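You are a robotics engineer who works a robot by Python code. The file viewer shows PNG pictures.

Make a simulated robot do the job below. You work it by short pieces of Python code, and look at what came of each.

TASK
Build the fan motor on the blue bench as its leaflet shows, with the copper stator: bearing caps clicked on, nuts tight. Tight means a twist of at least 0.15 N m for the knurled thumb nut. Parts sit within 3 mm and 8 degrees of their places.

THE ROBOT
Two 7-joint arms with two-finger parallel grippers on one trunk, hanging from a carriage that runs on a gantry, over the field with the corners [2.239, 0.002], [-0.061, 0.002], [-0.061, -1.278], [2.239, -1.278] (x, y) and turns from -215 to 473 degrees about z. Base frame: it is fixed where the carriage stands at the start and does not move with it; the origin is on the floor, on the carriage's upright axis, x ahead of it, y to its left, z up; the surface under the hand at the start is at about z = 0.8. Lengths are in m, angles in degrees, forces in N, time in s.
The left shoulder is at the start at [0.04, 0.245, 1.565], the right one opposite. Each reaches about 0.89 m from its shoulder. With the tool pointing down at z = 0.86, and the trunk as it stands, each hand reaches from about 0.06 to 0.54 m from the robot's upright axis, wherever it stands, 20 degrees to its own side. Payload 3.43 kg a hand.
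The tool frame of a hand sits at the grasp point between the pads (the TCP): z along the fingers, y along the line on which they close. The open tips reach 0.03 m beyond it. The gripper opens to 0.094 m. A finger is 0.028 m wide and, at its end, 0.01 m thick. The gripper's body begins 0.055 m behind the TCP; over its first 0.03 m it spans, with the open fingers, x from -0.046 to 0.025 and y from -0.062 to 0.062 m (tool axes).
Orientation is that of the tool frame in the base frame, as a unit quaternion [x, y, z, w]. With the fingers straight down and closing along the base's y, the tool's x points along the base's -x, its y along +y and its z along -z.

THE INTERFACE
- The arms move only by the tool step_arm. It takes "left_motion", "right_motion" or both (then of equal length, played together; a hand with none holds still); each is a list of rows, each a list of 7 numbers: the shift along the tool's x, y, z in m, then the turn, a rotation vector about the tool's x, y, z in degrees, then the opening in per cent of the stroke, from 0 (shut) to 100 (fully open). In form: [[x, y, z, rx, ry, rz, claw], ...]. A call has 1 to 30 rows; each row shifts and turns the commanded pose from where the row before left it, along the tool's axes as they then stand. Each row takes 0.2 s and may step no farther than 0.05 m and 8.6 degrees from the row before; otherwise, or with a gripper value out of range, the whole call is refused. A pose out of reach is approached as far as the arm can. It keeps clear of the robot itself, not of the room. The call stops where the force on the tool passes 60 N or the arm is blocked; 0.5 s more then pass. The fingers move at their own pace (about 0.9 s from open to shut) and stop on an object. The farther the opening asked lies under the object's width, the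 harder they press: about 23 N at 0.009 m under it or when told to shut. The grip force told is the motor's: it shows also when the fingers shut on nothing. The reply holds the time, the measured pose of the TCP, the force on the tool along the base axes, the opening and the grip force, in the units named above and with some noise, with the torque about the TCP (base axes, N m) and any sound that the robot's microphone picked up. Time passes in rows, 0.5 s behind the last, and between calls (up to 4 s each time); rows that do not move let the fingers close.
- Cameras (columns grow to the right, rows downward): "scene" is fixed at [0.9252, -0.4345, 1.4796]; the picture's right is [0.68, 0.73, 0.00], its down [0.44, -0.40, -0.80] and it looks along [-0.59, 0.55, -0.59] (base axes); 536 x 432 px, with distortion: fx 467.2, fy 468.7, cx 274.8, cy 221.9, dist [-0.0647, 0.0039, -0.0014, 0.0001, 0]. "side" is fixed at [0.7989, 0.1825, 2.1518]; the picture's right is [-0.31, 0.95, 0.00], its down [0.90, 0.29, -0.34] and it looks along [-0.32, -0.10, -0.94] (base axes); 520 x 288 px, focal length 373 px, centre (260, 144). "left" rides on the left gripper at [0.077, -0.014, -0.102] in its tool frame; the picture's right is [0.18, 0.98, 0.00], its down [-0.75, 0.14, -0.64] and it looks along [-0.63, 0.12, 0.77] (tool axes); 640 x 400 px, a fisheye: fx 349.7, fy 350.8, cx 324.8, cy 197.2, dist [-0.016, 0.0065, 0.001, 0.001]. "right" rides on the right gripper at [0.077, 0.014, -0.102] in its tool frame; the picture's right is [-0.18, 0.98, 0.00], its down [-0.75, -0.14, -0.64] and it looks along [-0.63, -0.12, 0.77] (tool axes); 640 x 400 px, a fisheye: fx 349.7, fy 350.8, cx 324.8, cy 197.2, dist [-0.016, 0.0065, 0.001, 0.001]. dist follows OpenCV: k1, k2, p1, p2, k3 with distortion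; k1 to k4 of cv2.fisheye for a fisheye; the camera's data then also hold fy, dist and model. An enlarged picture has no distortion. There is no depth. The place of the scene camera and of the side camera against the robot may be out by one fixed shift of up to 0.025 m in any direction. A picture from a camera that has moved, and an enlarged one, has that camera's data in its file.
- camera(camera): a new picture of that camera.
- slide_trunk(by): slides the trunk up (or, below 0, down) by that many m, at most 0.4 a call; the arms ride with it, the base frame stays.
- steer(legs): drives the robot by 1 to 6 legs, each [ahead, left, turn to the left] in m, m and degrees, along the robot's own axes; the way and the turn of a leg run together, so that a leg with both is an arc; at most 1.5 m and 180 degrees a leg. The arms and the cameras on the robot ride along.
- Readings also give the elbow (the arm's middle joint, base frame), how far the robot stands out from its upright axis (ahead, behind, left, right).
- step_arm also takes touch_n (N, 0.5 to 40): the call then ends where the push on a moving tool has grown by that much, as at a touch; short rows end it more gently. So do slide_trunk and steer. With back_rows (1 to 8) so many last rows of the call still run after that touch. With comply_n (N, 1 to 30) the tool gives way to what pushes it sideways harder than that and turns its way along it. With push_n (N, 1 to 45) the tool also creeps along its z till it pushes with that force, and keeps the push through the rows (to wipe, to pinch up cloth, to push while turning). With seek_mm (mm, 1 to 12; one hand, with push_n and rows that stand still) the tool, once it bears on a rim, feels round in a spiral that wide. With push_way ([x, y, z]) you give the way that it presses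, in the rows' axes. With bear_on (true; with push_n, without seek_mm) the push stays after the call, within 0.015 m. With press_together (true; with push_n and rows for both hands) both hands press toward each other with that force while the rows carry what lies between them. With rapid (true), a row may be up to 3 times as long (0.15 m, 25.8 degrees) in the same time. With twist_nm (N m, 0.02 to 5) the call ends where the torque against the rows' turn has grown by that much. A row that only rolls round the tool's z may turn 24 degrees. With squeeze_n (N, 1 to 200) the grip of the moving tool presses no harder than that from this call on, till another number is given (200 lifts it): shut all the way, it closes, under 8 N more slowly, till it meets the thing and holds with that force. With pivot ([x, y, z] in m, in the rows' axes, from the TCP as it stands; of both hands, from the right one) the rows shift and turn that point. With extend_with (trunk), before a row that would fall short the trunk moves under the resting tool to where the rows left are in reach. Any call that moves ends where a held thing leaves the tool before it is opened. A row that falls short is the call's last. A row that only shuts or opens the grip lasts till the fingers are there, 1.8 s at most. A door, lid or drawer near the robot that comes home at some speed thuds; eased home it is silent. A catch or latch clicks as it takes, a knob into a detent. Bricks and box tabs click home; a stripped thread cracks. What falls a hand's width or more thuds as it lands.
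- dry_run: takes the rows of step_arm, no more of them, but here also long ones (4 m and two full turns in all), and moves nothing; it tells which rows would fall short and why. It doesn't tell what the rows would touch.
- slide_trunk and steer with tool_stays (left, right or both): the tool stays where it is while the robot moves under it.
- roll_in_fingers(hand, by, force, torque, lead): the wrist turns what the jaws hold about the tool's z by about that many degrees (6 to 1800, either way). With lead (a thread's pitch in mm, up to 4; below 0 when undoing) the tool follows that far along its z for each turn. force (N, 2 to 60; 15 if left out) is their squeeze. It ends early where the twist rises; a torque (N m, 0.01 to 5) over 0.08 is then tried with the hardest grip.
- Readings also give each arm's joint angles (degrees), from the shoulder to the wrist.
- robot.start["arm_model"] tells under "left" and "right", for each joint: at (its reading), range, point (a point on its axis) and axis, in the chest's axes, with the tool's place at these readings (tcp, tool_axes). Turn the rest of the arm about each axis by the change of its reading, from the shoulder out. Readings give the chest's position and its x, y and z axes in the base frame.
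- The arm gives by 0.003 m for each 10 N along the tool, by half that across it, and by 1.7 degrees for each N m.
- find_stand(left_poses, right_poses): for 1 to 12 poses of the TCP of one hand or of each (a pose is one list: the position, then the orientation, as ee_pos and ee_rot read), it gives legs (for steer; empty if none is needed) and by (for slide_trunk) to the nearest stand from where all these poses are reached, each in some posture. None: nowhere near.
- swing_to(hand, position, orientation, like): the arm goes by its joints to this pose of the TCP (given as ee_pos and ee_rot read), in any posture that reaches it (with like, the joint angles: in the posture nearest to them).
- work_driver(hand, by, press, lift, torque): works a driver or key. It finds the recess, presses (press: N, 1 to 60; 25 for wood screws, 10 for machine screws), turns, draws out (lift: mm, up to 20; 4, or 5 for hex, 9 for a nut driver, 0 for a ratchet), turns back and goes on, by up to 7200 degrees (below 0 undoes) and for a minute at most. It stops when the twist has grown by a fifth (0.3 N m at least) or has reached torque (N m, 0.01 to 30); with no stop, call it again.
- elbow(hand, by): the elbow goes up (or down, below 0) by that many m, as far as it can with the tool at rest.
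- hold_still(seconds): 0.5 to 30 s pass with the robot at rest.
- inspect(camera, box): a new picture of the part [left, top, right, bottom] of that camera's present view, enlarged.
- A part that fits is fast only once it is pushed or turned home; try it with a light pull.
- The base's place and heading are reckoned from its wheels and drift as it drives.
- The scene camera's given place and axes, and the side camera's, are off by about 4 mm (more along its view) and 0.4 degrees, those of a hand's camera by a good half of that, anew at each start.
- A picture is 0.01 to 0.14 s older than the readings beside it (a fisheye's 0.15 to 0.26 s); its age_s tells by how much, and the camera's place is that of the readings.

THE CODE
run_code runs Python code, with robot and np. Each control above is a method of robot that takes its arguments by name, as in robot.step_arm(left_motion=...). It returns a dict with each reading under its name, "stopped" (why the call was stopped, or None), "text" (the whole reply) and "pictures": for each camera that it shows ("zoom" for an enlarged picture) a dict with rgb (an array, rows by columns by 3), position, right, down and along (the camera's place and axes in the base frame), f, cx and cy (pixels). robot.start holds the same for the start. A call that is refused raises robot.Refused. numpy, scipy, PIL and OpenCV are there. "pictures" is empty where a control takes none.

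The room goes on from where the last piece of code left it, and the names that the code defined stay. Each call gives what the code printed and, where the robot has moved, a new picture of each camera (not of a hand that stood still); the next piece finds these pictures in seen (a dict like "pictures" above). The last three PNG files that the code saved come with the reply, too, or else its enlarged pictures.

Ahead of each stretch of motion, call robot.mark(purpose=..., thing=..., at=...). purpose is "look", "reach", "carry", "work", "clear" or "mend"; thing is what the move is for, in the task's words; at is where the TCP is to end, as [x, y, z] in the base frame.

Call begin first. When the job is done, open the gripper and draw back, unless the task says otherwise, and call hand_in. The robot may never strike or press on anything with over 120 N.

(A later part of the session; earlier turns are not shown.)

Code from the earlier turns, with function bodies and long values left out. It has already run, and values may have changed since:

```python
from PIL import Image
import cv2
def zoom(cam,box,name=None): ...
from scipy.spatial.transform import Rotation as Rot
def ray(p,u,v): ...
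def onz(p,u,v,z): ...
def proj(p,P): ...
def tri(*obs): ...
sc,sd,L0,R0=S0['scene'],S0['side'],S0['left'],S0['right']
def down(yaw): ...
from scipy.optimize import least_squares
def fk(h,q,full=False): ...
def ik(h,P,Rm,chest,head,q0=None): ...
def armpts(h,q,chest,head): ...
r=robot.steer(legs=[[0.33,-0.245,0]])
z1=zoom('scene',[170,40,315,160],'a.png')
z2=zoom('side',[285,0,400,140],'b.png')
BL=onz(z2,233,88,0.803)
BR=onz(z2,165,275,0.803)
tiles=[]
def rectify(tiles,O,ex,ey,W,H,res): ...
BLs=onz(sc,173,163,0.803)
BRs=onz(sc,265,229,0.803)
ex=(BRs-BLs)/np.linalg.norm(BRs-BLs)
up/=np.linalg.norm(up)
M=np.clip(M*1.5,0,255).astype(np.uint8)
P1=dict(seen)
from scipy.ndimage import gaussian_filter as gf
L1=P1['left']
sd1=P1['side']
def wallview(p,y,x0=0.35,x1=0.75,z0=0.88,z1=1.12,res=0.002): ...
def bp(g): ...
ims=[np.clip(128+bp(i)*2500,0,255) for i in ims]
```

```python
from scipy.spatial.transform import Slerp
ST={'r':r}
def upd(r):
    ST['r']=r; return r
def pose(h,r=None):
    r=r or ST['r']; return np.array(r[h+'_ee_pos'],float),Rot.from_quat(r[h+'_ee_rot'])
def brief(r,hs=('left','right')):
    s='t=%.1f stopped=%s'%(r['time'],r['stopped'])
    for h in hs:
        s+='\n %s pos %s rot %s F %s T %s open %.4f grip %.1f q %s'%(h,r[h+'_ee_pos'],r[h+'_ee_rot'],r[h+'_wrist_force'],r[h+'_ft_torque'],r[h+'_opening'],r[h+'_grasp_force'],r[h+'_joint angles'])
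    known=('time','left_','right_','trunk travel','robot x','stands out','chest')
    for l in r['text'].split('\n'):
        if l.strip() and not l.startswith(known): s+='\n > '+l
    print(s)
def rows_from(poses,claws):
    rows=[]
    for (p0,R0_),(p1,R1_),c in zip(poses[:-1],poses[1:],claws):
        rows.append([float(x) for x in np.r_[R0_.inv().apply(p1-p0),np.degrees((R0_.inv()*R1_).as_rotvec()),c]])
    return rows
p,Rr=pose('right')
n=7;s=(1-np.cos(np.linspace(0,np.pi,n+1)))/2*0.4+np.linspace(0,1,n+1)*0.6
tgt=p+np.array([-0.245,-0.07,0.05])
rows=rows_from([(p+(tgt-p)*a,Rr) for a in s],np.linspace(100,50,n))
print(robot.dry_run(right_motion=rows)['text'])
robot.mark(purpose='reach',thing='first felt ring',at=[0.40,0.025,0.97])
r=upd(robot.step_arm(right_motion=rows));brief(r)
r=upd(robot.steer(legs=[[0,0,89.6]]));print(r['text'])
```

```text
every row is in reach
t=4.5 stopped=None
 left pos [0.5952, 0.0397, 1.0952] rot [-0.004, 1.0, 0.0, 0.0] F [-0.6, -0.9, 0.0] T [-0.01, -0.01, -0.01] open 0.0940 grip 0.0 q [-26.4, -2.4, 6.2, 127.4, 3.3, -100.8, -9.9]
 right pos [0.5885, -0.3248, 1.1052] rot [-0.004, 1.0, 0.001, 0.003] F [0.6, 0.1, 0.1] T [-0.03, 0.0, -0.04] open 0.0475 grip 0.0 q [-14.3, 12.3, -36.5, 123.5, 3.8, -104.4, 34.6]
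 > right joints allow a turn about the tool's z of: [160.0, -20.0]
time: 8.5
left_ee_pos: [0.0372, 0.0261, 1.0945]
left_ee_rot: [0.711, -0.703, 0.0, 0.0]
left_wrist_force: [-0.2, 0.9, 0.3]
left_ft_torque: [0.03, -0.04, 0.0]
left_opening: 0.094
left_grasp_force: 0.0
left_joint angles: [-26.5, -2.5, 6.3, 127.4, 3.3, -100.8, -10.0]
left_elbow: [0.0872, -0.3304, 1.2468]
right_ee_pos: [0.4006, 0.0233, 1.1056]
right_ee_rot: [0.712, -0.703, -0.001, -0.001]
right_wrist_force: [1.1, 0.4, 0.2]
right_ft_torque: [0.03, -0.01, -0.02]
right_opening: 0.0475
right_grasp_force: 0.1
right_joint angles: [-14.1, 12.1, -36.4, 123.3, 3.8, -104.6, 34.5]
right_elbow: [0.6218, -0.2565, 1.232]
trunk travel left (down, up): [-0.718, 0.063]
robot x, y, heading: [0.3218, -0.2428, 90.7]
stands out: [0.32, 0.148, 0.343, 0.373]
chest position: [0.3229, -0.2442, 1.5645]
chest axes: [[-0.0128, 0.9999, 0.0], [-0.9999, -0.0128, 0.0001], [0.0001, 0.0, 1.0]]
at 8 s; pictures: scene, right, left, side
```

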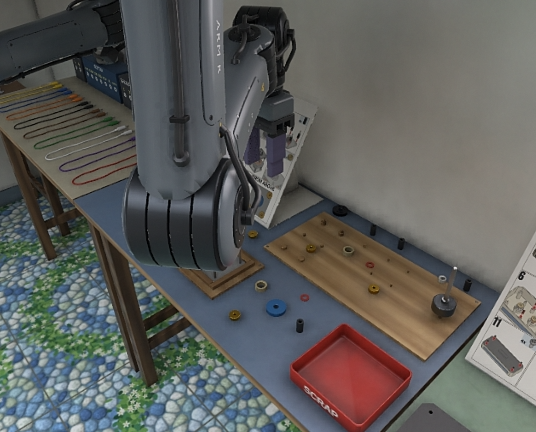

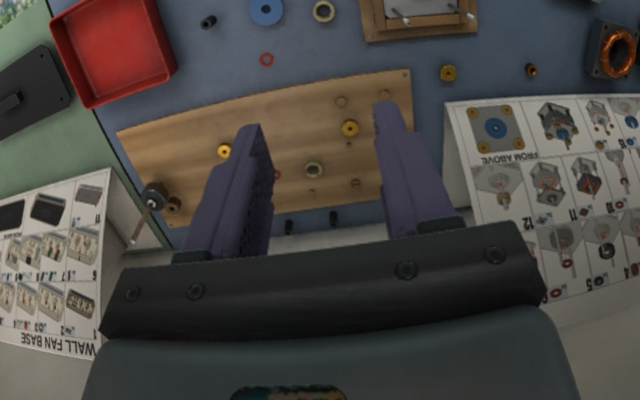

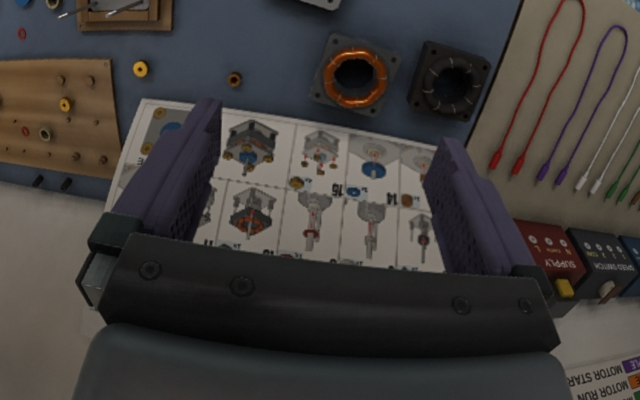

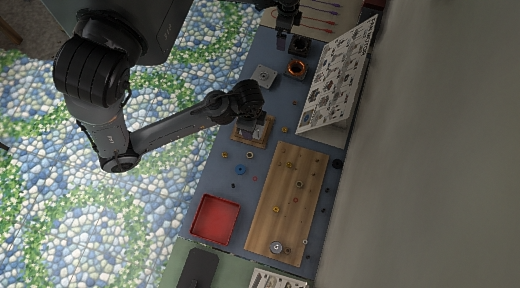

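```python
import pickle
LOG=[]
def cam(h):
    rr=robot.camera(camera=h); return rr
def zat(c,P,size=107,name=None,tag=None,base=None):
    b=base or robot.camera(camera=c)['pictures'][c]
    H,W=b['rgb'].shape[:2]
    u,v=proj(b,P)[0]
    sx=size; sy=size if c in('left','right') else size*H/W
    l=np.clip(u-sx/2,0,W-sx);t=np.clip(v-sy/2,0,H-sy)
    rr=robot.inspect(camera=c,box=[int(l),int(t),int(l+sx),int(t+sy)])
    p=rr['pictures']['zoom'];p['cam']=c;p['tag']=tag;p['base']={k:v for k,v in b.items() if k!='rgb'}
    LOG.append(p)
    if name: Image.fromarray(p['rgb']).save(name)
    return p
for i in range(4):
    rr=robot.camera(camera='right'); print(rr['text'][:300].replace('\n',' | '), rr['pictures']['right']['position'], rr['pictures']['right']['along'])
print(rr.keys())
A=dict(seen)
a1=zat('right',[0.42,0.02,0.8],130,'a.png')
a2=zat('right',[0.28,0.02,0.84],130,'b.png')
a3=zat('right',[0.5,0.34,0.8],150,'c.png')
print({k:v for k,v in a1.items() if k!='rgb'})
```

```text
taken [ 0.387  -0.0546  1.207 ] [ 0.1102  0.636  -0.7638]
taken [ 0.387  -0.0546  1.207 ] [ 0.1102  0.636  -0.7638]
taken [ 0.387  -0.0546  1.207 ] [ 0.1102  0.636  -0.7638]
taken [ 0.387  -0.0546  1.207 ] [ 0.1102  0.636  -0.7638]
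dict_keys(['stopped', 'text', 'taken', 'pictures'])
{'position': array([ 0.387 , -0.0546,  1.207 ]), 'right': array([-0.985 ,  0.1723,  0.0013]), 'down': array([0.1323, 0.7523, 0.6454]), 'along': array([ 0.1102,  0.636 , -0.7638]), 'f': 1409.9, 'cx': 404.2, 'cy': 913.8, 'age_s': 0.192, 'cam': 'right', 'tag': None, 'base': {'position': array([ 0.387 , -0.0546,  1.207 ]), 'right': array([-0.985 ,  0.1723,  0.0013]), 'down': array([0.1323, 0.7523, 0.6454]), 'along': array([ 0.1102,  0.636 , -0.7638]), 'f': 349.7, 'cx': 324.8, 'cy': 197.2, 'fy': 350.8, 'dist': array([-0.016 ,  0.0065,  0.001 ,  0.001 ]), 'model': 'fisheye', 'age_s': 0.192}}
at 8 s; pictures: a.png, b.png, c.png
```

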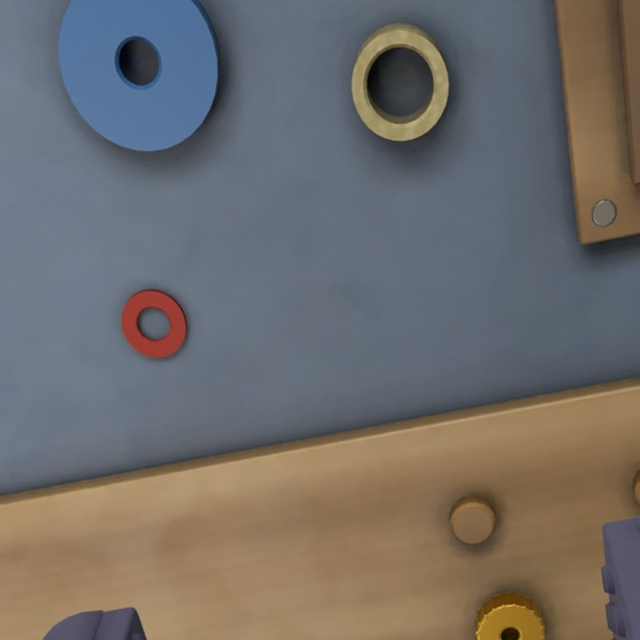

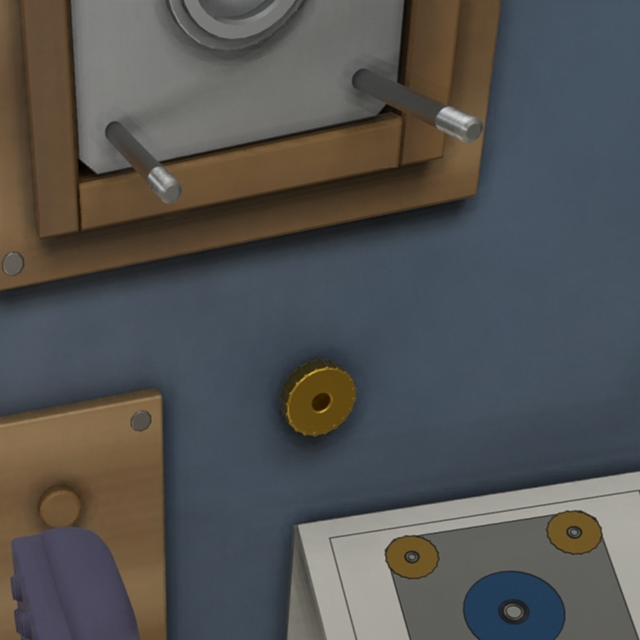

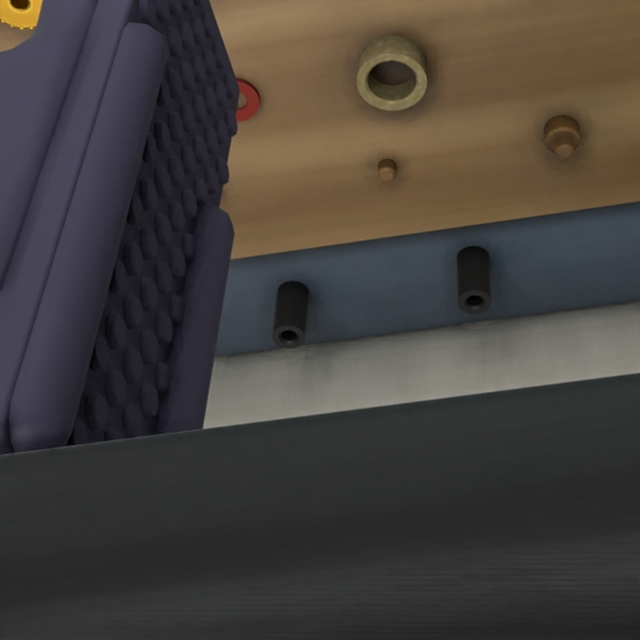

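```python
a4=zat('right',[0.13,0.12,0.8],107)
a5=zat('right',[0.38,0.17,0.81],107)
a6=zat('right',[0.66,0.26,0.85],130)
a7=zat('right',[0.53,0.0,0.8],107)
b1=zat('left',[-0.05,0.11,0.82],130)
b2=zat('left',[0.19,0.12,0.8],150)
b3=zat('left',[0.28,0.03,0.85],130)
rs=[robot.hold_still(seconds=0.5) for i in range(4)]
for x in rs: print(x['right_ee_pos'],x['right_ee_rot'],x['left_ee_pos'],x['chest position'],x['robot x, y, heading'])
robot.mark(purpose='reach',thing='first felt ring',at=[0.40,0.023,0.975])
r=upd(robot.slide_trunk(by=-0.13));brief(r)
rs=[robot.hold_still(seconds=0.5) for i in range(4)]
for x in rs: print(x['right_ee_pos'],x['right_ee_rot'],x['left_ee_pos'],x['chest position'],x['robot x, y, heading'])
c1=zat('right',[0.42,0.02,0.8],200,'a.png')
c2=zat('right',[0.28,0.02,0.84],200,'b.png')
```

```text
[0.4009, 0.0233, 1.1056] [0.712, -0.703, -0.002, -0.001] [0.0375, 0.0262, 1.0945] [0.323, -0.2441, 1.5645] [0.3218, -0.2428, 90.7]
[0.4008, 0.0233, 1.1056] [0.712, -0.703, -0.002, 0.0] [0.0374, 0.0261, 1.0945] [0.323, -0.2441, 1.5645] [0.3218, -0.2428, 90.7]
[0.4008, 0.0233, 1.1056] [0.712, -0.703, -0.002, -0.001] [0.0374, 0.0261, 1.0945] [0.323, -0.2441, 1.5645] [0.3218, -0.2428, 90.7]
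[0.4008, 0.0233, 1.1056] [0.712, -0.703, -0.002, -0.001] [0.0374, 0.0261, 1.0945] [0.323, -0.2441, 1.5645] [0.3218, -0.2428, 90.7]
t=12.7 stopped=None
 left pos [0.0372, 0.0269, 0.9663] rot [0.711, -0.703, 0.0, 0.0] F [-0.5, 0.4, -0.5] T [0.01, 0.01, 0.02] open 0.0940 grip 0.2 q [-26.4, -2.5, 6.3, 127.5, 3.0, -100.9, -9.7]
 right pos [0.4014, 0.0242, 0.9757] rot [0.712, -0.703, -0.002, -0.001] F [-0.3, -0.3, 0.2] T [0.0, 0.01, 0.0] open 0.0475 grip 0.0 q [-14.2, 12.1, -36.3, 123.4, 3.7, -104.7, 34.5]
[0.4013, 0.0241, 0.9753] [0.712, -0.703, -0.002, 0.0] [0.0372, 0.0268, 0.9659] [0.3209, -0.2441, 1.4357] [0.3218, -0.2428, 90.7]
[0.4014, 0.0241, 0.9752] [0.712, -0.703, -0.002, 0.0] [0.0373, 0.0268, 0.9658] [0.3209, -0.2441, 1.4357] [0.3218, -0.2428, 90.7]
[0.4014, 0.0241, 0.9752] [0.712, -0.703, -0.002, -0.001] [0.0373, 0.0269, 0.9658] [0.3209, -0.2441, 1.4357] [0.3218, -0.2428, 90.7]
[0.4014, 0.0241, 0.9752] [0.712, -0.703, -0.002, -0.001] [0.0372, 0.0269, 0.9658] [0.3209, -0.2441, 1.4357] [0.3218, -0.2428, 90.7]
at 15 s; pictures: scene, right, left, side, a.png, b.png
```

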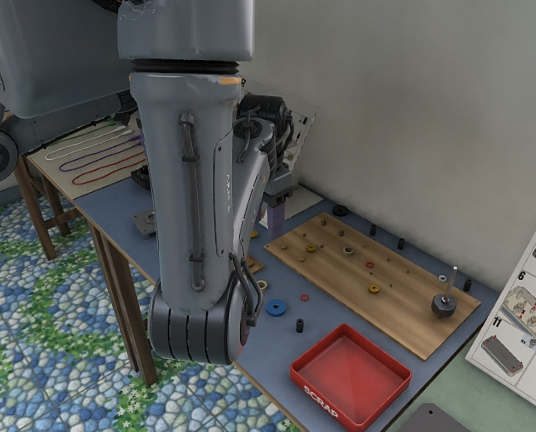

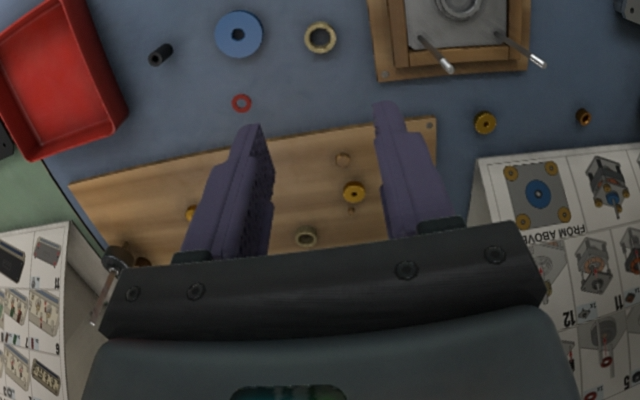

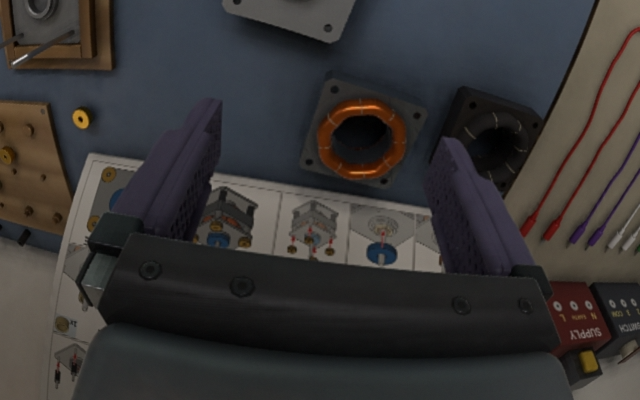

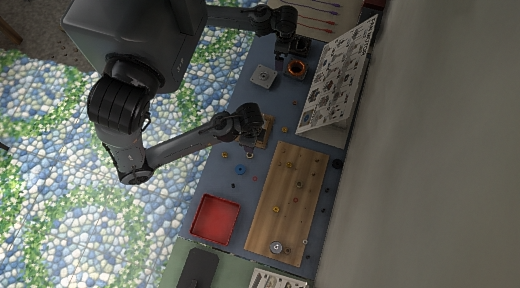

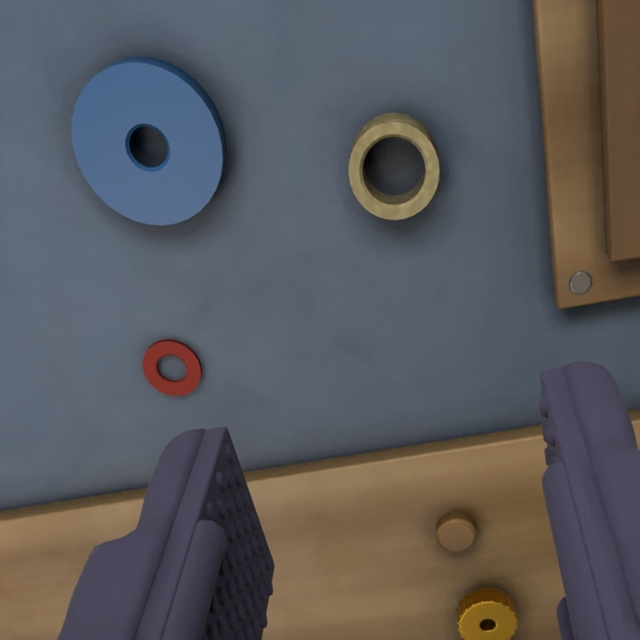

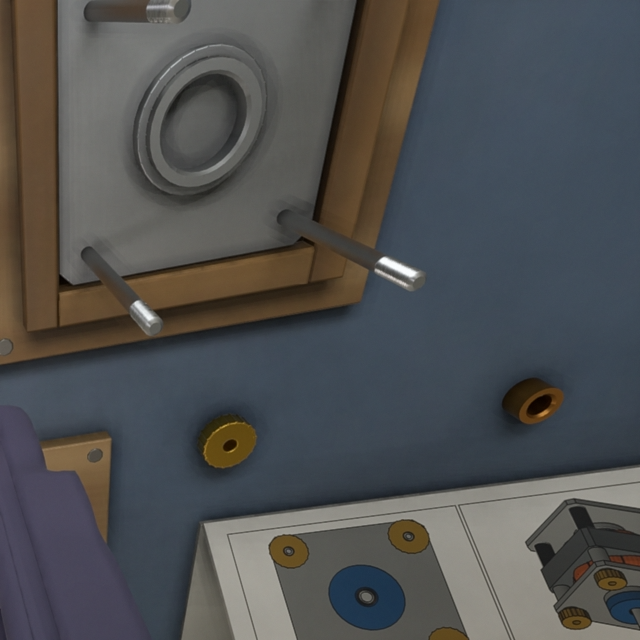

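```python
c3=zat('right',[0.395,0.02,0.81],107)
c4=zat('right',[0.28,0.02,0.84],107)
d1=zat('left',[0.28,0.02,0.84],130,'a.png')
d2=zat('left',[-0.045,0.105,0.83],150,'b.png')
d3=zat('left',[0.03,-0.02,0.82],150)
d4=zat('left',[0.25,0.12,0.81],107)
Image.fromarray(b3['rgb']).save('c.png')
```

```text
at 15 s; pictures: a.png, b.png, c.png
```

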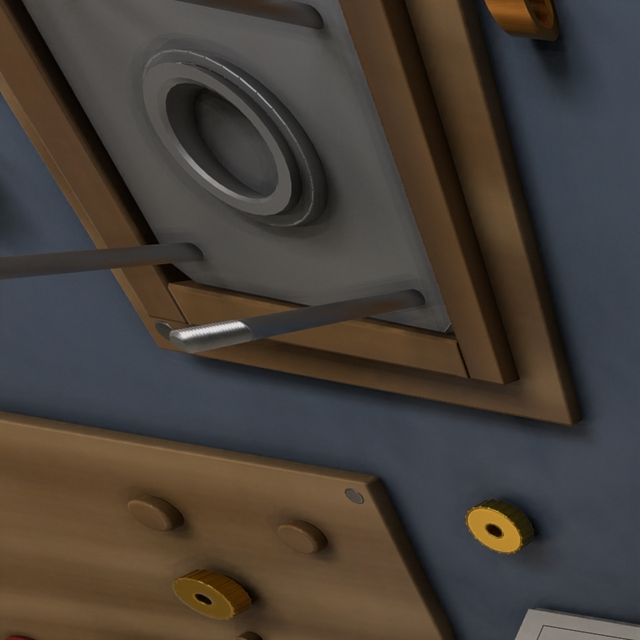

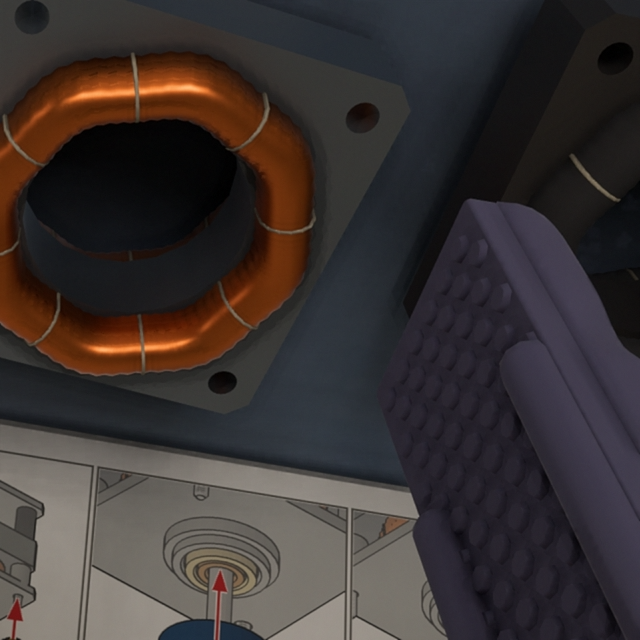

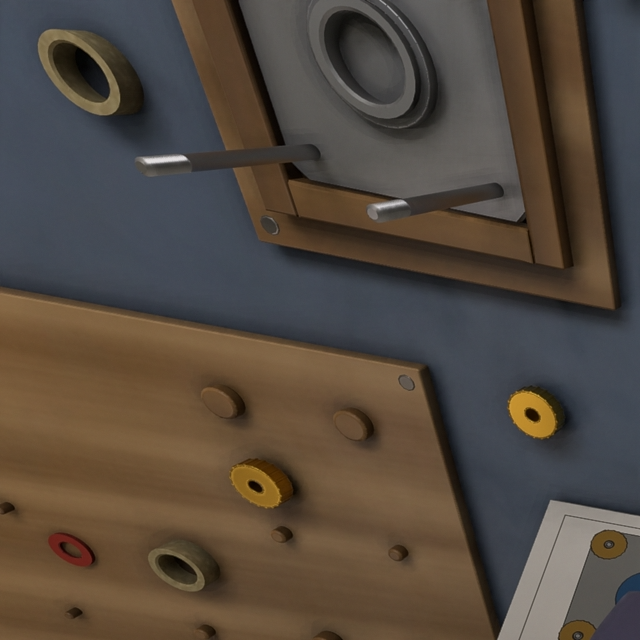

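```python
OBS=dict(
 nut1=[(a2,321,401),(c2,231,445),(d1,495,531),(b3,533,414)],
 nutB=[(c1,488,625),(d1,204,598),(b3,255,486)],
 studBLtop=[(a2,474,130),(c2,419,282),(d1,178,343),(b3,375,212)],
 studBRtop=[(a2,172,193),(c2,156,327),(b3,143,168)],
 studBLbot=[(a2,361,79),(c2,286,219),(d1,417,298),(b3,496,191)],
 studBRbot=[(a2,114,131),(c2,89,255),(d1,194,252),(b3,312,152)],
 seat=[(c2,199,129),(d1,222,140),(b3,363,57)],
 felt=[(a1,400,86),(c1,394,172),(b3,79,72)],
 screwJ=[(a1,604,213),(c1,580,282),(b3,270,225)],
 screwB=[(a2,141,420),(c2,95,456),(d1,354,495),(b3,406,382)],
 blue=[(a1,138,63),(c1,148,148)],
 red=[(a1,154,325),(c1,172,368)],
)
for k,o in OBS.items(): print(k,*tri(*o))
```

```text
nut1 [0.2596 0.1112 0.808 ] [0.0033, 0.0024, 0.0047, 0.0033]
nutB [0.3945 0.1701 0.8152] [0.0031, 0.0038, 0.0034]
studBLtop [0.2557 0.023  0.8872] [0.0027, 0.002, 0.0044, 0.0031]
studBRtop [0.3217 0.0238 0.8837] [0.0018, 0.001, 0.0025]
studBLbot [0.2559 0.0236 0.81  ] [0.003, 0.0014, 0.0035, 0.0028]
studBRbot [0.3223 0.0239 0.8106] [0.0027, 0.002, 0.0034, 0.003]
seat [ 0.2911 -0.0089  0.8159] [0.0014, 0.0026, 0.0027]
felt [0.4007 0.0154 0.8031] [0.0018, 0.0016, 0.0027]
screwJ [0.3524 0.0549 0.7995] [0.0021, 0.0015, 0.0027]
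screwB [0.3156 0.1085 0.8045] [0.0031, 0.0026, 0.004, 0.0035]
blue [ 0.4607 -0.0047  0.8163] [0.0008, 0.0008]
red [0.4776 0.058  0.8039] [0.0014, 0.0014]
at 15 s; pictures: none, as the robot has not moved
```

```python
from scipy.ndimage import map_coordinates
def samp(p,P):
    sh=P.shape[:-1];uv=proj(p,P.reshape(-1,3))
    if '_f' not in p: p['_f']=cv2.GaussianBlur(p['rgb'].astype(np.float32),(0,0),0.8)
    out=np.stack([map_coordinates(p['_f'][...,k],[uv[:,1],uv[:,0]],order=1,cval=np.nan) for k in range(3)],-1)
    return out.reshape(sh+(3,))
def ortho(p,C,half=0.02,n=400,marks=(),gain=1.0):
    g=np.linspace(-half,half,n);X,Y=np.meshgrid(C[0]+g,C[1]-g)
    im=np.nan_to_num(samp(p,np.stack([X,Y,np.full_like(X,C[2])],-1)))
    im=np.clip(255*(im*gain/255)**0.8,0,255).astype(np.uint8).copy()
    s=(n-1)/(2*half)
    for (c,r_) in marks:
        for a in np.arange(0,360,10):
            P=np.array([c[0]+r_*np.cos(np.radians(a)),c[1]+r_*np.sin(np.radians(a)),c[2]])
            o=p['position'];Q=o+(P-o)*(C[2]-o[2])/(P[2]-o[2])
            cv2.circle(im,(int(round((Q[0]-C[0]+half)*s)),int(round((C[1]+half-Q[1])*s))),1,(0,255,0),-1)
    cv2.drawMarker(im,(n//2,n//2),(255,0,255),cv2.MARKER_CROSS,10)
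    return im
def fitc(p,C,r_,wins=(0.0015,0.0007,0.0004),ang=(0,360),fixr=False,n=90,w=None):
    # horizontal circle at height C[2]; returns centre, radius, rms(mm), inlier share
    C=np.array(C,float);a=np.radians(np.linspace(ang[0],ang[1],n,endpoint=False)) if len(ang)==2 and np.isscalar(ang[0]) else np.radians(np.concatenate([np.arange(x,y,3.) for x,y in ang]))
    U=np.stack([np.cos(a),np.sin(a),0*a],1)
    for win in wins:
        t=np.linspace(-win,win,41)
        S=samp(p,C+U[:,None,:]*(r_+t)[None,:,None])
        G=np.gradient(S,axis=1)
        G=np.linalg.norm(G,axis=2) if w is None else np.clip(G@np.array(w,float),0,None)
        ok=~np.isnan(G).any(1);G=np.nan_to_num(G)
        k=np.clip(G[:,1:-1].argmax(1)+1,1,39);i=np.arange(len(a))
        y0,y1,y2=G[i,k-1],G[i,k],G[i,k+1];den=y0-2*y1+y2
        dk=np.where(den<-1e-9,0.5*(y0-y2)/np.minimum(den,-1e-9),0).clip(-1,1)
        rr=r_+t[k]+dk*(t[1]-t[0]);E=(C+U*rr[:,None])[ok][:,:2]
        f=lambda x:(np.linalg.norm(E-x[:2],axis=1)-(r_ if fixr else x[2]))*1000
        s=least_squares(f,[C[0],C[1],r_],loss='cauchy',f_scale=max(0.06,win*1000/8),x_scale=0.001)
        C[:2]=s.x[:2]
        if not fixr: r_=s.x[2]
    res=np.abs(s.fun)
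    return C,r_,float(np.median(res)),float((res<0.15).mean())
def sheet(ims,name='a.png',cols=4):
    while len(ims)%cols: ims=ims+[np.zeros_like(ims[0])]
    Image.fromarray(np.vstack([np.hstack(ims[i:i+cols]) for i in range(0,len(ims),cols)])).save(name)
ims=[]
for p,u,v,z,r_ in [(a1,400,86,0.81,0.0105),(c1,394,172,0.81,0.0105),(c1,394,172,0.81,0.007),(c2,199,129,0.82,0.011),(c2,199,129,0.82,0.015),(a1,138,63,0.808,0.018),(c1,148,148,0.808,0.018),(c1,172,368,0.8015,0.008)]:
    C,rr,e,sh=fitc(p,onz(p,u,v,z),r_);print(C,round(rr*2000,2),round(e,3),sh)
    ims.append(ortho(p,C,0.022,400,[(C,rr)]))
sheet(ims)
```

```text
[0.3994 0.0128 0.81  ] 23.87 0.04 0.9555555555555556
[0.4014 0.0124 0.81  ] 23.84 0.037 0.9666666666666667
[0.4014 0.0122 0.81  ] 16.5 0.039 0.9222222222222223
[ 0.2943 -0.0113  0.82  ] 22.11 0.282 0.4
[ 0.2939 -0.0111  0.82  ] 28.62 0.24 0.34444444444444444
[ 0.4618 -0.0029  0.808 ] 38.68 0.058 0.9384615384615385
[ 0.4636 -0.004   0.808 ] 38.65 0.047 0.9777777777777777
[0.4798 0.0582 0.8015] 17.76 0.063 0.7777777777777778
at 15 s; pictures: a.png
```

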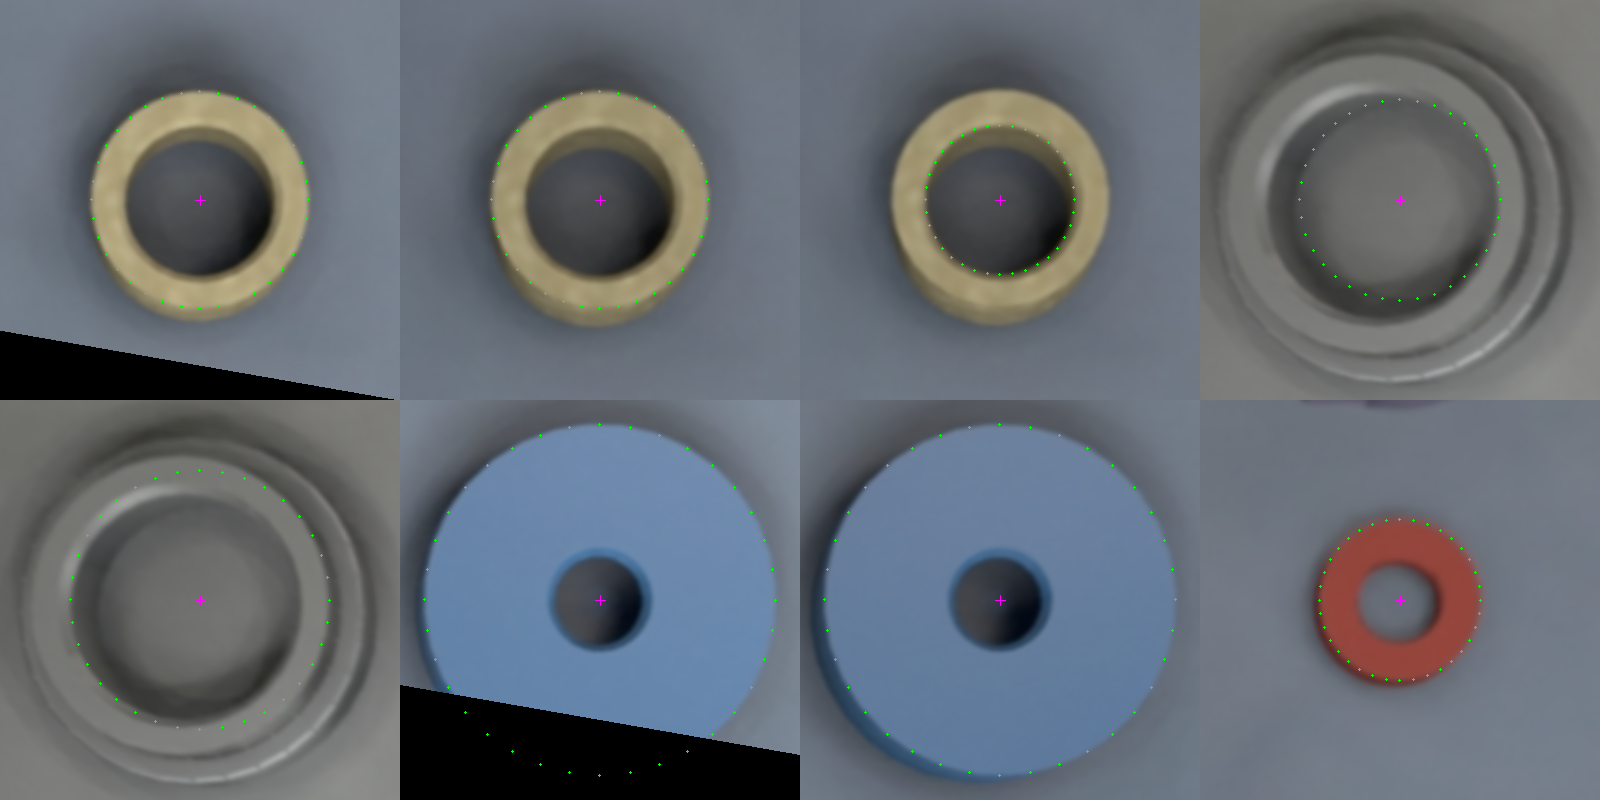

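```python
def wallrgb(p,y,x0,x1,z0,z1,res=0.001):
    X,Z=np.meshgrid(np.arange(x0,x1,res),np.arange(z1,z0,-res))
    im=np.nan_to_num(samp(p,np.stack([X,np.full_like(X,y),Z],-1)))
    return np.clip(im*1.6,0,255).astype(np.uint8)
print(tri((sc,133,22),(A['left'],573,374)))
ims=[wallrgb(p,0.41,-0.75,-0.15,0.95,1.3) for p in (sc,A['left'])]
sheet(ims,cols=2)
```

```text
(array([-0.1405,  0.1027,  1.1798]), [0.0341, 0.0341])
at 15 s; pictures: a.png
```

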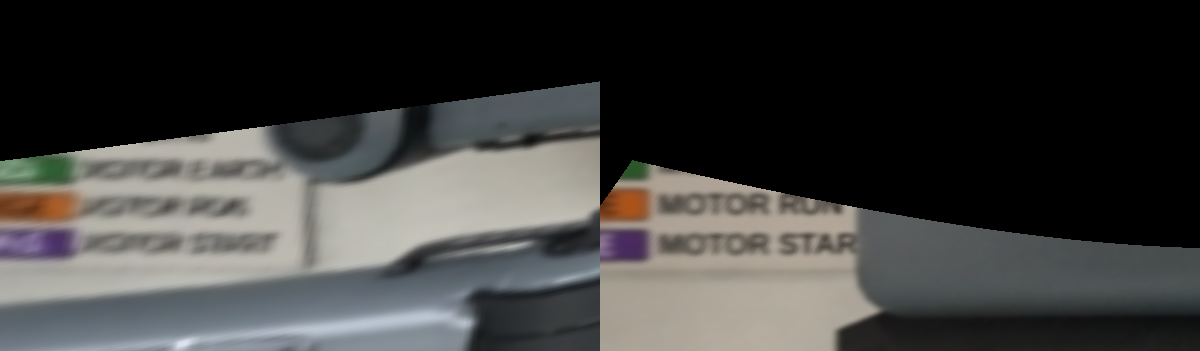

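```python
CAMT={'right':np.array([0.077,0.014,-0.102]),'left':np.array([0.077,-0.014,-0.102])}
def toolcam(p,h,r):
    P,R_=pose(h,r);q=dict(p);q.pop('_f',None)
    q['position']=R_.inv().apply(p['position']-P)
    for k in('right','down','along'): q[k]=R_.inv().apply(p[k])
    return q
r=upd(rs[-1])
P,R_=pose('right')
f1=zat('right',P+R_.apply([0,0,0.02]),220)
t1=toolcam(f1,'right',r);print({k:t1[k] for k in('position','right','down','along')})
def drawfing(t,op,scale=2):
    im=cv2.resize(np.clip(t['rgb']*1.7,0,255).astype(np.uint8),None,fx=scale,fy=scale,interpolation=cv2.INTER_CUBIC)
    for s in(-1,1):
        y=s*op/2
        pts=proj(t,[[0.014,y,-0.02],[0.014,y,0.03],[-0.014,y,0.03],[-0.014,y,-0.02]])*scale+0.5*(scale-1)
        cv2.polylines(im,[pts.astype(np.int32)],False,(0,255,0),1)
        pts=proj(t,[[0.014,y,0.03],[0.014,y+s*0.01,0.03],[0.014,y+s*0.01,0.01]])*scale+0.5*(scale-1)
        cv2.polylines(im,[pts.astype(np.int32)],False,(255,255,0),1)
    return im
Image.fromarray(drawfing(t1,0.0475)).save('a.png')
```

```text
{'position': array([ 0.0774,  0.0161, -0.1023]), 'right': array([-0.1844,  0.9828,  0.0016]), 'down': array([-0.7534, -0.1403, -0.6425]), 'along': array([-0.6312, -0.1197,  0.7663])}
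at 15 s; pictures: a.png
```

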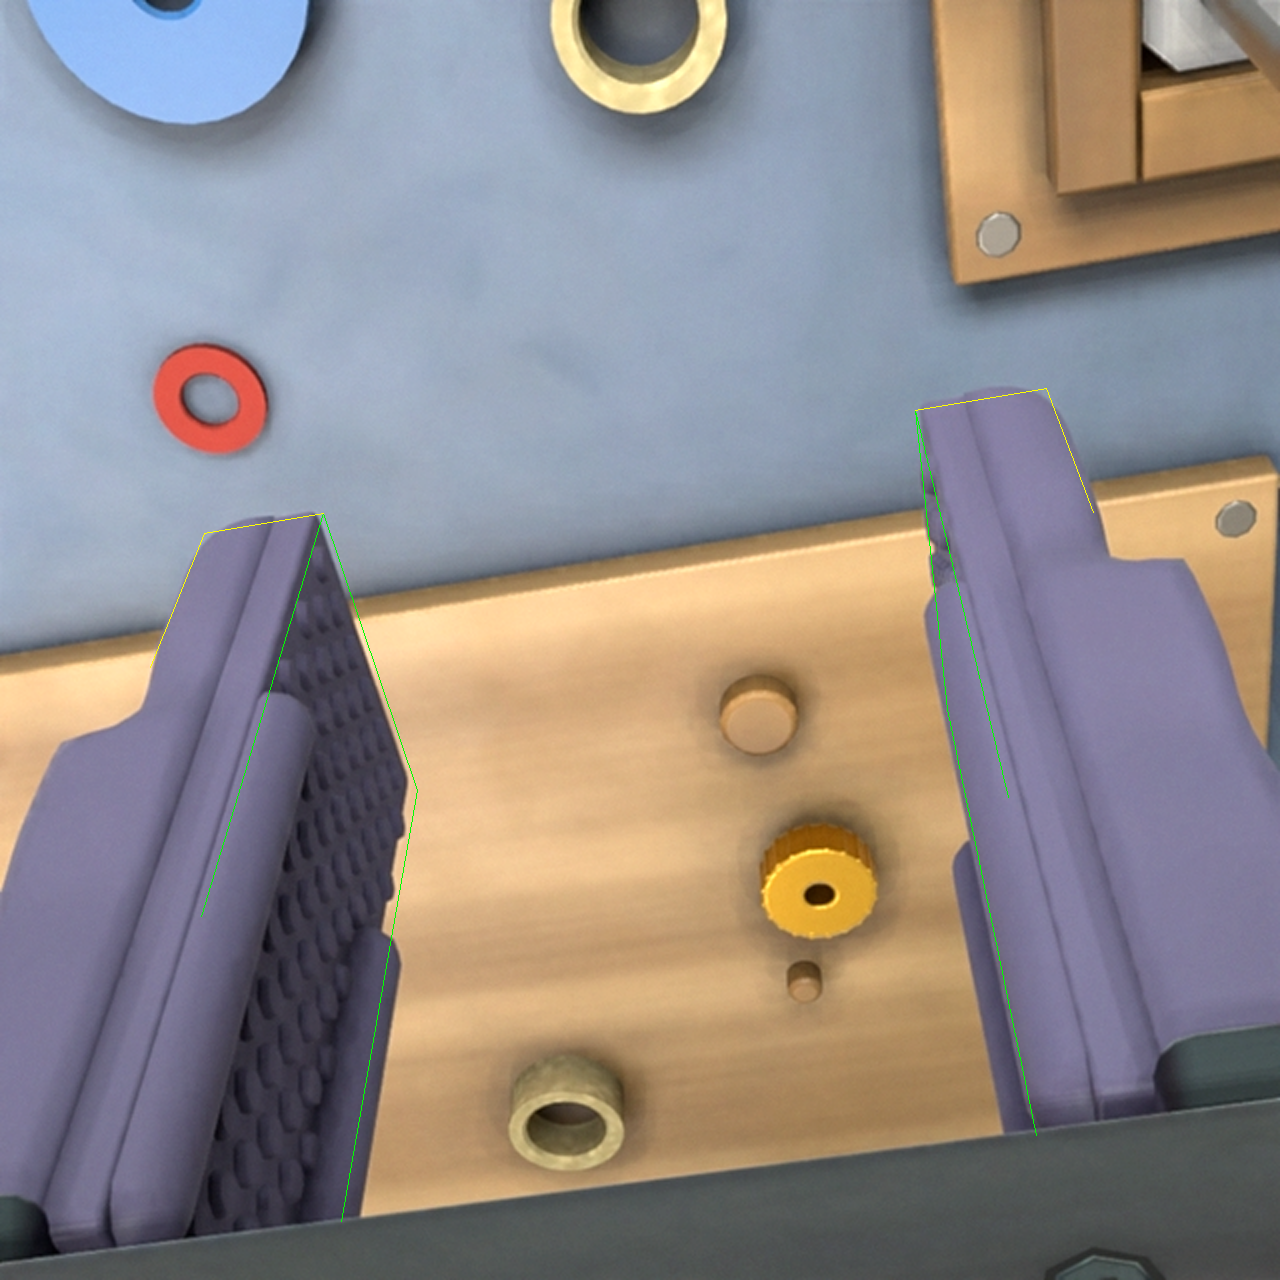

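```python
print('R',a1['position'],c1['position'],'L',b3['position'],d1['position'])
for nm,pp in (('a2',(a2,321,401)),('c2',(c2,231,445)),('b3',(b3,533,414)),('d1',(d1,495,531))):
    C,rr,e,sh=fitc(pp[0],onz(*pp,0.809),0.01);print('nut1',nm,C,round(rr*2000,2),round(e,3),sh)
def ccw(p): return np.array([p['right'],p['down'],p['along']]).T
print(np.degrees(Rot.from_matrix(ccw(c1)@ccw(a1).T).as_rotvec()),np.degrees(Rot.from_matrix(ccw(d1)@ccw(b3).T).as_rotvec()))
def fkw(h,r):
    P,M=fk(h,r[h+'_joint angles']);Rc=np.array(r['chest axes']).T
    return Rc@P+np.array(r['chest position'])
for x in (robot.start,r): print(fkw('right',x),x['right_ee_pos'],fkw('left',x),x['left_ee_pos'])
# homography of the board between the two right views
def homog(pa,pb,C,half,n=500):
    A_=ortho(pa,C,half,n);B_=ortho(pb,C,half,n)
    return A_,B_
ims=[]
for pa,pb in((a1,c1),(a2,c2)):
    pass
print(r['text'])
```

```text
R [ 0.387  -0.0546  1.207 ] [ 0.3864 -0.0539  1.0772] L [ 0.0519 -0.0488  1.1963] [ 0.0529 -0.0481  1.0682]
nut1 a2 [0.2597 0.1074 0.809 ] 21.22 0.078 0.7555555555555555
nut1 c2 [0.263  0.1084 0.809 ] 21.34 0.12 0.5555555555555556
nut1 b3 [0.2562 0.1118 0.809 ] 20.65 0.194 0.4
nut1 d1 [0.2637 0.1151 0.809 ] 20.17 0.189 0.43333333333333335
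[-0.0058 -0.0447  0.0196] [-0.082   0.0678 -0.0298]
[ 0.5132 -0.0155  1.0546] [0.5148, -0.015, 1.055] [0.2747 0.2801 1.0942] [0.2745, 0.2789, 1.0954]
[0.3997 0.0239 0.977 ] [0.4014, 0.0241, 0.9752] [0.0365 0.0264 0.9657] [0.0372, 0.0269, 0.9658]
time: 14.7
left_ee_pos: [0.0372, 0.0269, 0.9658]
left_ee_rot: [0.711, -0.703, 0.0, 0.0]
left_wrist_force: [-0.6, 0.5, 0.9]
left_mean force: [-0.09, -0.05, -0.27]
left_ft_torque: [-0.01, 0.01, 0.0]
left_opening: 0.094
left_grasp_force: 0.0
left_joint angles: [-26.5, -2.5, 6.3, 127.4, 3.0, -100.9, -9.7]
left_elbow: [0.0912, -0.3307, 1.1149]
right_ee_pos: [0.4014, 0.0241, 0.9752]
right_ee_rot: [0.712, -0.703, -0.002, -0.001]
right_wrist_force: [0.6, 0.9, 0.6]
right_mean force: [-0.48, -0.34, -0.08]
right_ft_torque: [-0.01, 0.0, -0.02]
right_opening: 0.0475
right_grasp_force: 0.2
right_joint angles: [-14.2, 12.1, -36.3, 123.4, 3.7, -104.6, 34.4]
right_elbow: [0.6213, -0.2581, 1.1022]
trunk travel left (down, up): [-0.588, 0.193]
robot x, y, heading: [0.3218, -0.2428, 90.7]
stands out: [0.32, 0.148, 0.343, 0.373]
chest position: [0.3209, -0.2441, 1.4357]
chest axes: [[-0.0127, 0.9999, 0.0], [-0.9999, -0.0127, 0.0], [0.0, 0.0, 1.0]]
at 15 s; pictures: none, as the robot has not moved
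```

```python
for k,z in (('nut1',0.809),('nutB',0.817),('studBLbot',0.812),('studBRbot',0.812),('screwB',0.808),('screwJ',0.806),('felt',0.81)):
    print(k,[ (p['cam'][0]+str(round(p['position'][2],2)),onz(p,u,v,z)[:2].round(4).tolist()) for p,u,v in OBS[k]])
sheet([ortho(p,np.array([0.29,0.075,0.808]),0.07,700) for p in (a2,c2,b3,d1)],cols=2)
```

```text
nut1 [('r1.21', [0.2596, 0.1073]), ('r1.08', [0.2623, 0.1085]), ('l1.07', [0.2634, 0.1154]), ('l1.2', [0.2558, 0.1118])]
nutB [('r1.08', [0.3949, 0.1646]), ('l1.07', [0.3984, 0.1718]), ('l1.2', [0.3891, 0.1701])]
studBLbot [('r1.21', [0.2564, 0.0202]), ('r1.08', [0.2581, 0.0219]), ('l1.07', [0.2576, 0.026]), ('l1.2', [0.2522, 0.0245])]
studBRbot [('r1.21', [0.3221, 0.021]), ('r1.08', [0.3239, 0.0218]), ('l1.07', [0.3246, 0.0262]), ('l1.2', [0.3186, 0.0254])]
screwB [('r1.21', [0.3154, 0.104]), ('r1.08', [0.3187, 0.1045]), ('l1.07', [0.3169, 0.1102]), ('l1.2', [0.3101, 0.1089])]
screwJ [('r1.21', [0.3518, 0.0513]), ('r1.08', [0.3544, 0.0513]), ('l1.2', [0.3483, 0.0559])]
felt [('r1.21', [0.3993, 0.0127]), ('r1.08', [0.4013, 0.0124]), ('l1.2', [0.3951, 0.017])]
at 15 s; pictures: a.png
```

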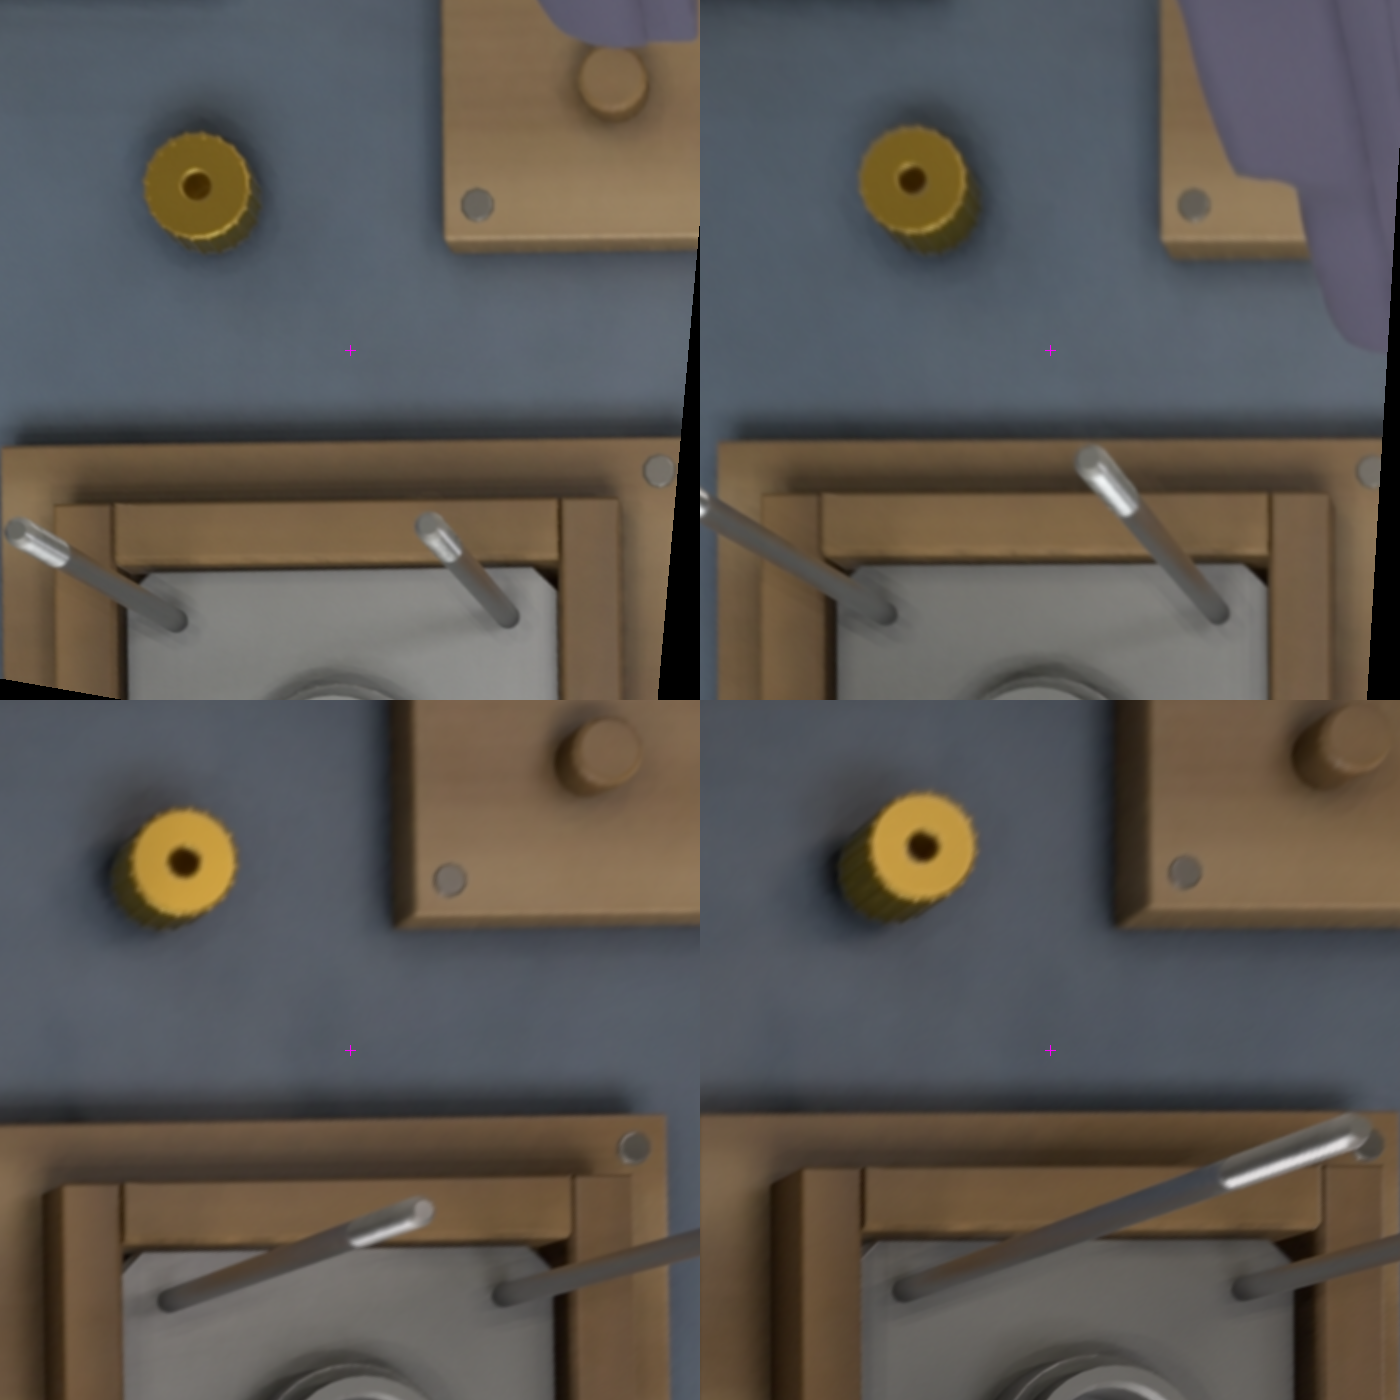

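```python
from scipy.ndimage import gaussian_filter1d
HEAD=90.73
CMD={'right':[np.array([0.4008,0.0236,0.9755]),down(HEAD),50.0],'left':[np.array([0.0373,0.0265,0.9655]),down(HEAD),100.0]}
def pct(w): return float(np.clip(w/0.094*100,0,100))
def plan(h,wps,v=0.2,w=36,blend=0.012,n=None,endslow=True):
    p0,R0_,c0=CMD[h];Ps=[p0];Rs=[R0_];Cs=[c0]
    for wp in wps:
        wp=list(wp)+[None]*(3-len(wp))
        Ps.append(np.array(wp[0],float) if wp[0] is not None else Ps[-1]);Rs.append(wp[1] if wp[1] is not None else Rs[-1]);Cs.append(wp[2] if wp[2] is not None else Cs[-1])
    Ps=np.array(Ps)
    d=[max(np.linalg.norm(Ps[i+1]-Ps[i])/v,np.degrees((Rs[i].inv()*Rs[i+1]).magnitude())/w,1e-3) for i in range(len(wps))]
    T=np.r_[0,np.cumsum(d)];N=800;t=np.linspace(0,T[-1],N)
    X=np.stack([np.interp(t,T,Ps[:,k]) for k in range(3)],1)
    if len(wps)>1 and blend>0:
        sg=blend/v/T[-1]*N;m=min(int(4*sg)+1,N-1)
        Xp=np.vstack([2*X[0]-X[m:0:-1],X,2*X[-1]-X[-2:-m-2:-1]])
        X=gaussian_filter1d(Xp,sg,axis=0)[m:m+N];X[0]=Ps[0];X[-1]=Ps[-1]
    sl=Slerp(T,Rot.concatenate(Rs))
    if n is None: n=int(np.ceil(T[-1]/0.2-1e-6))+(2 if T[-1]>0.25 else 1)
    wt=np.ones(n)
    if n>=5: wt[0]=0.5;wt[-1]=0.2;wt[-2]=0.6
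    elif n>=2: wt[-1]=0.45
    s=np.clip(np.r_[0,np.cumsum(wt)]/wt.sum(),0,1)*T[-1]
    poses=[(np.array([np.interp(x,t,X[:,k]) for k in range(3)]),sl(min(x,T[-1]))) for x in s]
    claws=[float(np.interp(x,T,Cs)) for x in s[1:]]
    return rows_from(poses,claws),[Ps[-1].copy(),Rs[-1],Cs[-1]],poses
HIST=[]
def go(h,wps,v=0.2,w=36,blend=0.012,n=None,dry=False,quiet=False,tail=0,**kw):
    rows,end,poses=plan(h,wps,v,w,blend,n)
    rows+= [[0,0,0,0,0,0,end[2]]]*tail
    if dry:
        print(len(rows),robot.dry_run(**{h+'_motion':rows[:30]})['text']);return
    for i in range(0,len(rows),30):
        r=upd(robot.step_arm(**{h+'_motion':rows[i:i+30]},**kw))
        if r['stopped']: break
    if r['stopped']:
        CMD[h]=[np.array(r[h+'_ee_pos']),end[1],end[2]];print('STOPPED; CMD resynced')
    else: CMD[h]=end
    if not quiet: brief(r,(h,));print(' cmd',CMD[h][0],'reading-cmd mm',((np.array(r[h+'_ee_pos'])-CMD[h][0])*1000).round(1),'rot',np.degrees((pose(h)[1]*CMD[h][1].inv()).as_rotvec()).round(2))
    return r
def settle(h='right',s=0.5):
    r=upd(robot.hold_still(seconds=s))
    b=robot.camera(camera=h)['pictures'][h]
    P,R_=pose(h);c=CMD[h]
    HIST.append(dict(h=h,r={k:v for k,v in r.items() if k!='pictures'},cmd=(c[0].copy(),c[1]),b=b))
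    print(' settle#%d'%(len(HIST)-1),'tcp',P,'F',r[h+'_mean force'],'cam in tool(read)',R_.inv().apply(b['position']-P)*1000,'(cmd)',c[1].inv().apply(b['position']-c[0])*1000)
    return b
def Z(b,P,size=107,name=None,h='right'):
    p=zat(h,P,size,name,base=b);p['hist']=len(HIST)-1;return p
robot.mark(purpose='reach',thing='first felt ring',at=[0.4014,0.0124,0.834])
go('right',[([0.4010,0.0124,0.875],None,pct(0.040))])
b=settle()
e1=Z(b,[0.4014,0.0124,0.81],107,'a.png');e2=Z(b,[0.46,0.02,0.81],200);e3=Z(b,[0.30,-0.01,0.82],160,'b.png')
C,rr,e,sh=fitc(e1,[0.4014,0.0124,0.81],0.012);print(C,rr*2000,e,sh)
```

```text
t=16.2 stopped=None
 right pos [0.3993, 0.0118, 0.8746] rot [0.712, -0.703, -0.001, 0.0] F [-0.2, 0.2, -0.7] T [0.0, 0.06, 0.0] open 0.0403 grip 0.1 q [-16.3, 12.6, -36.9, 108.9, 4.1, -88.3, 34.6]
 > right joints allow a turn about the tool's z of: [200.0, -280.0]
 cmd [0.401  0.0124 0.875 ] reading-cmd mm [-1.7 -0.6 -0.4] rot [ 0.08  0.08 -0.  ]
 settle#0 tcp [0.3994 0.0117 0.8742] F [-0.04, -0.02, 0.14] cam in tool(read) [  76.5766   14.6207 -102.2886] (cmd) [  77.4013   16.0874 -101.4   ]
[0.4005 0.0126 0.81  ] 23.791546307328765 0.014614031379515773 1.0
at 17 s; pictures: scene, right, side, a.png, b.png
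```

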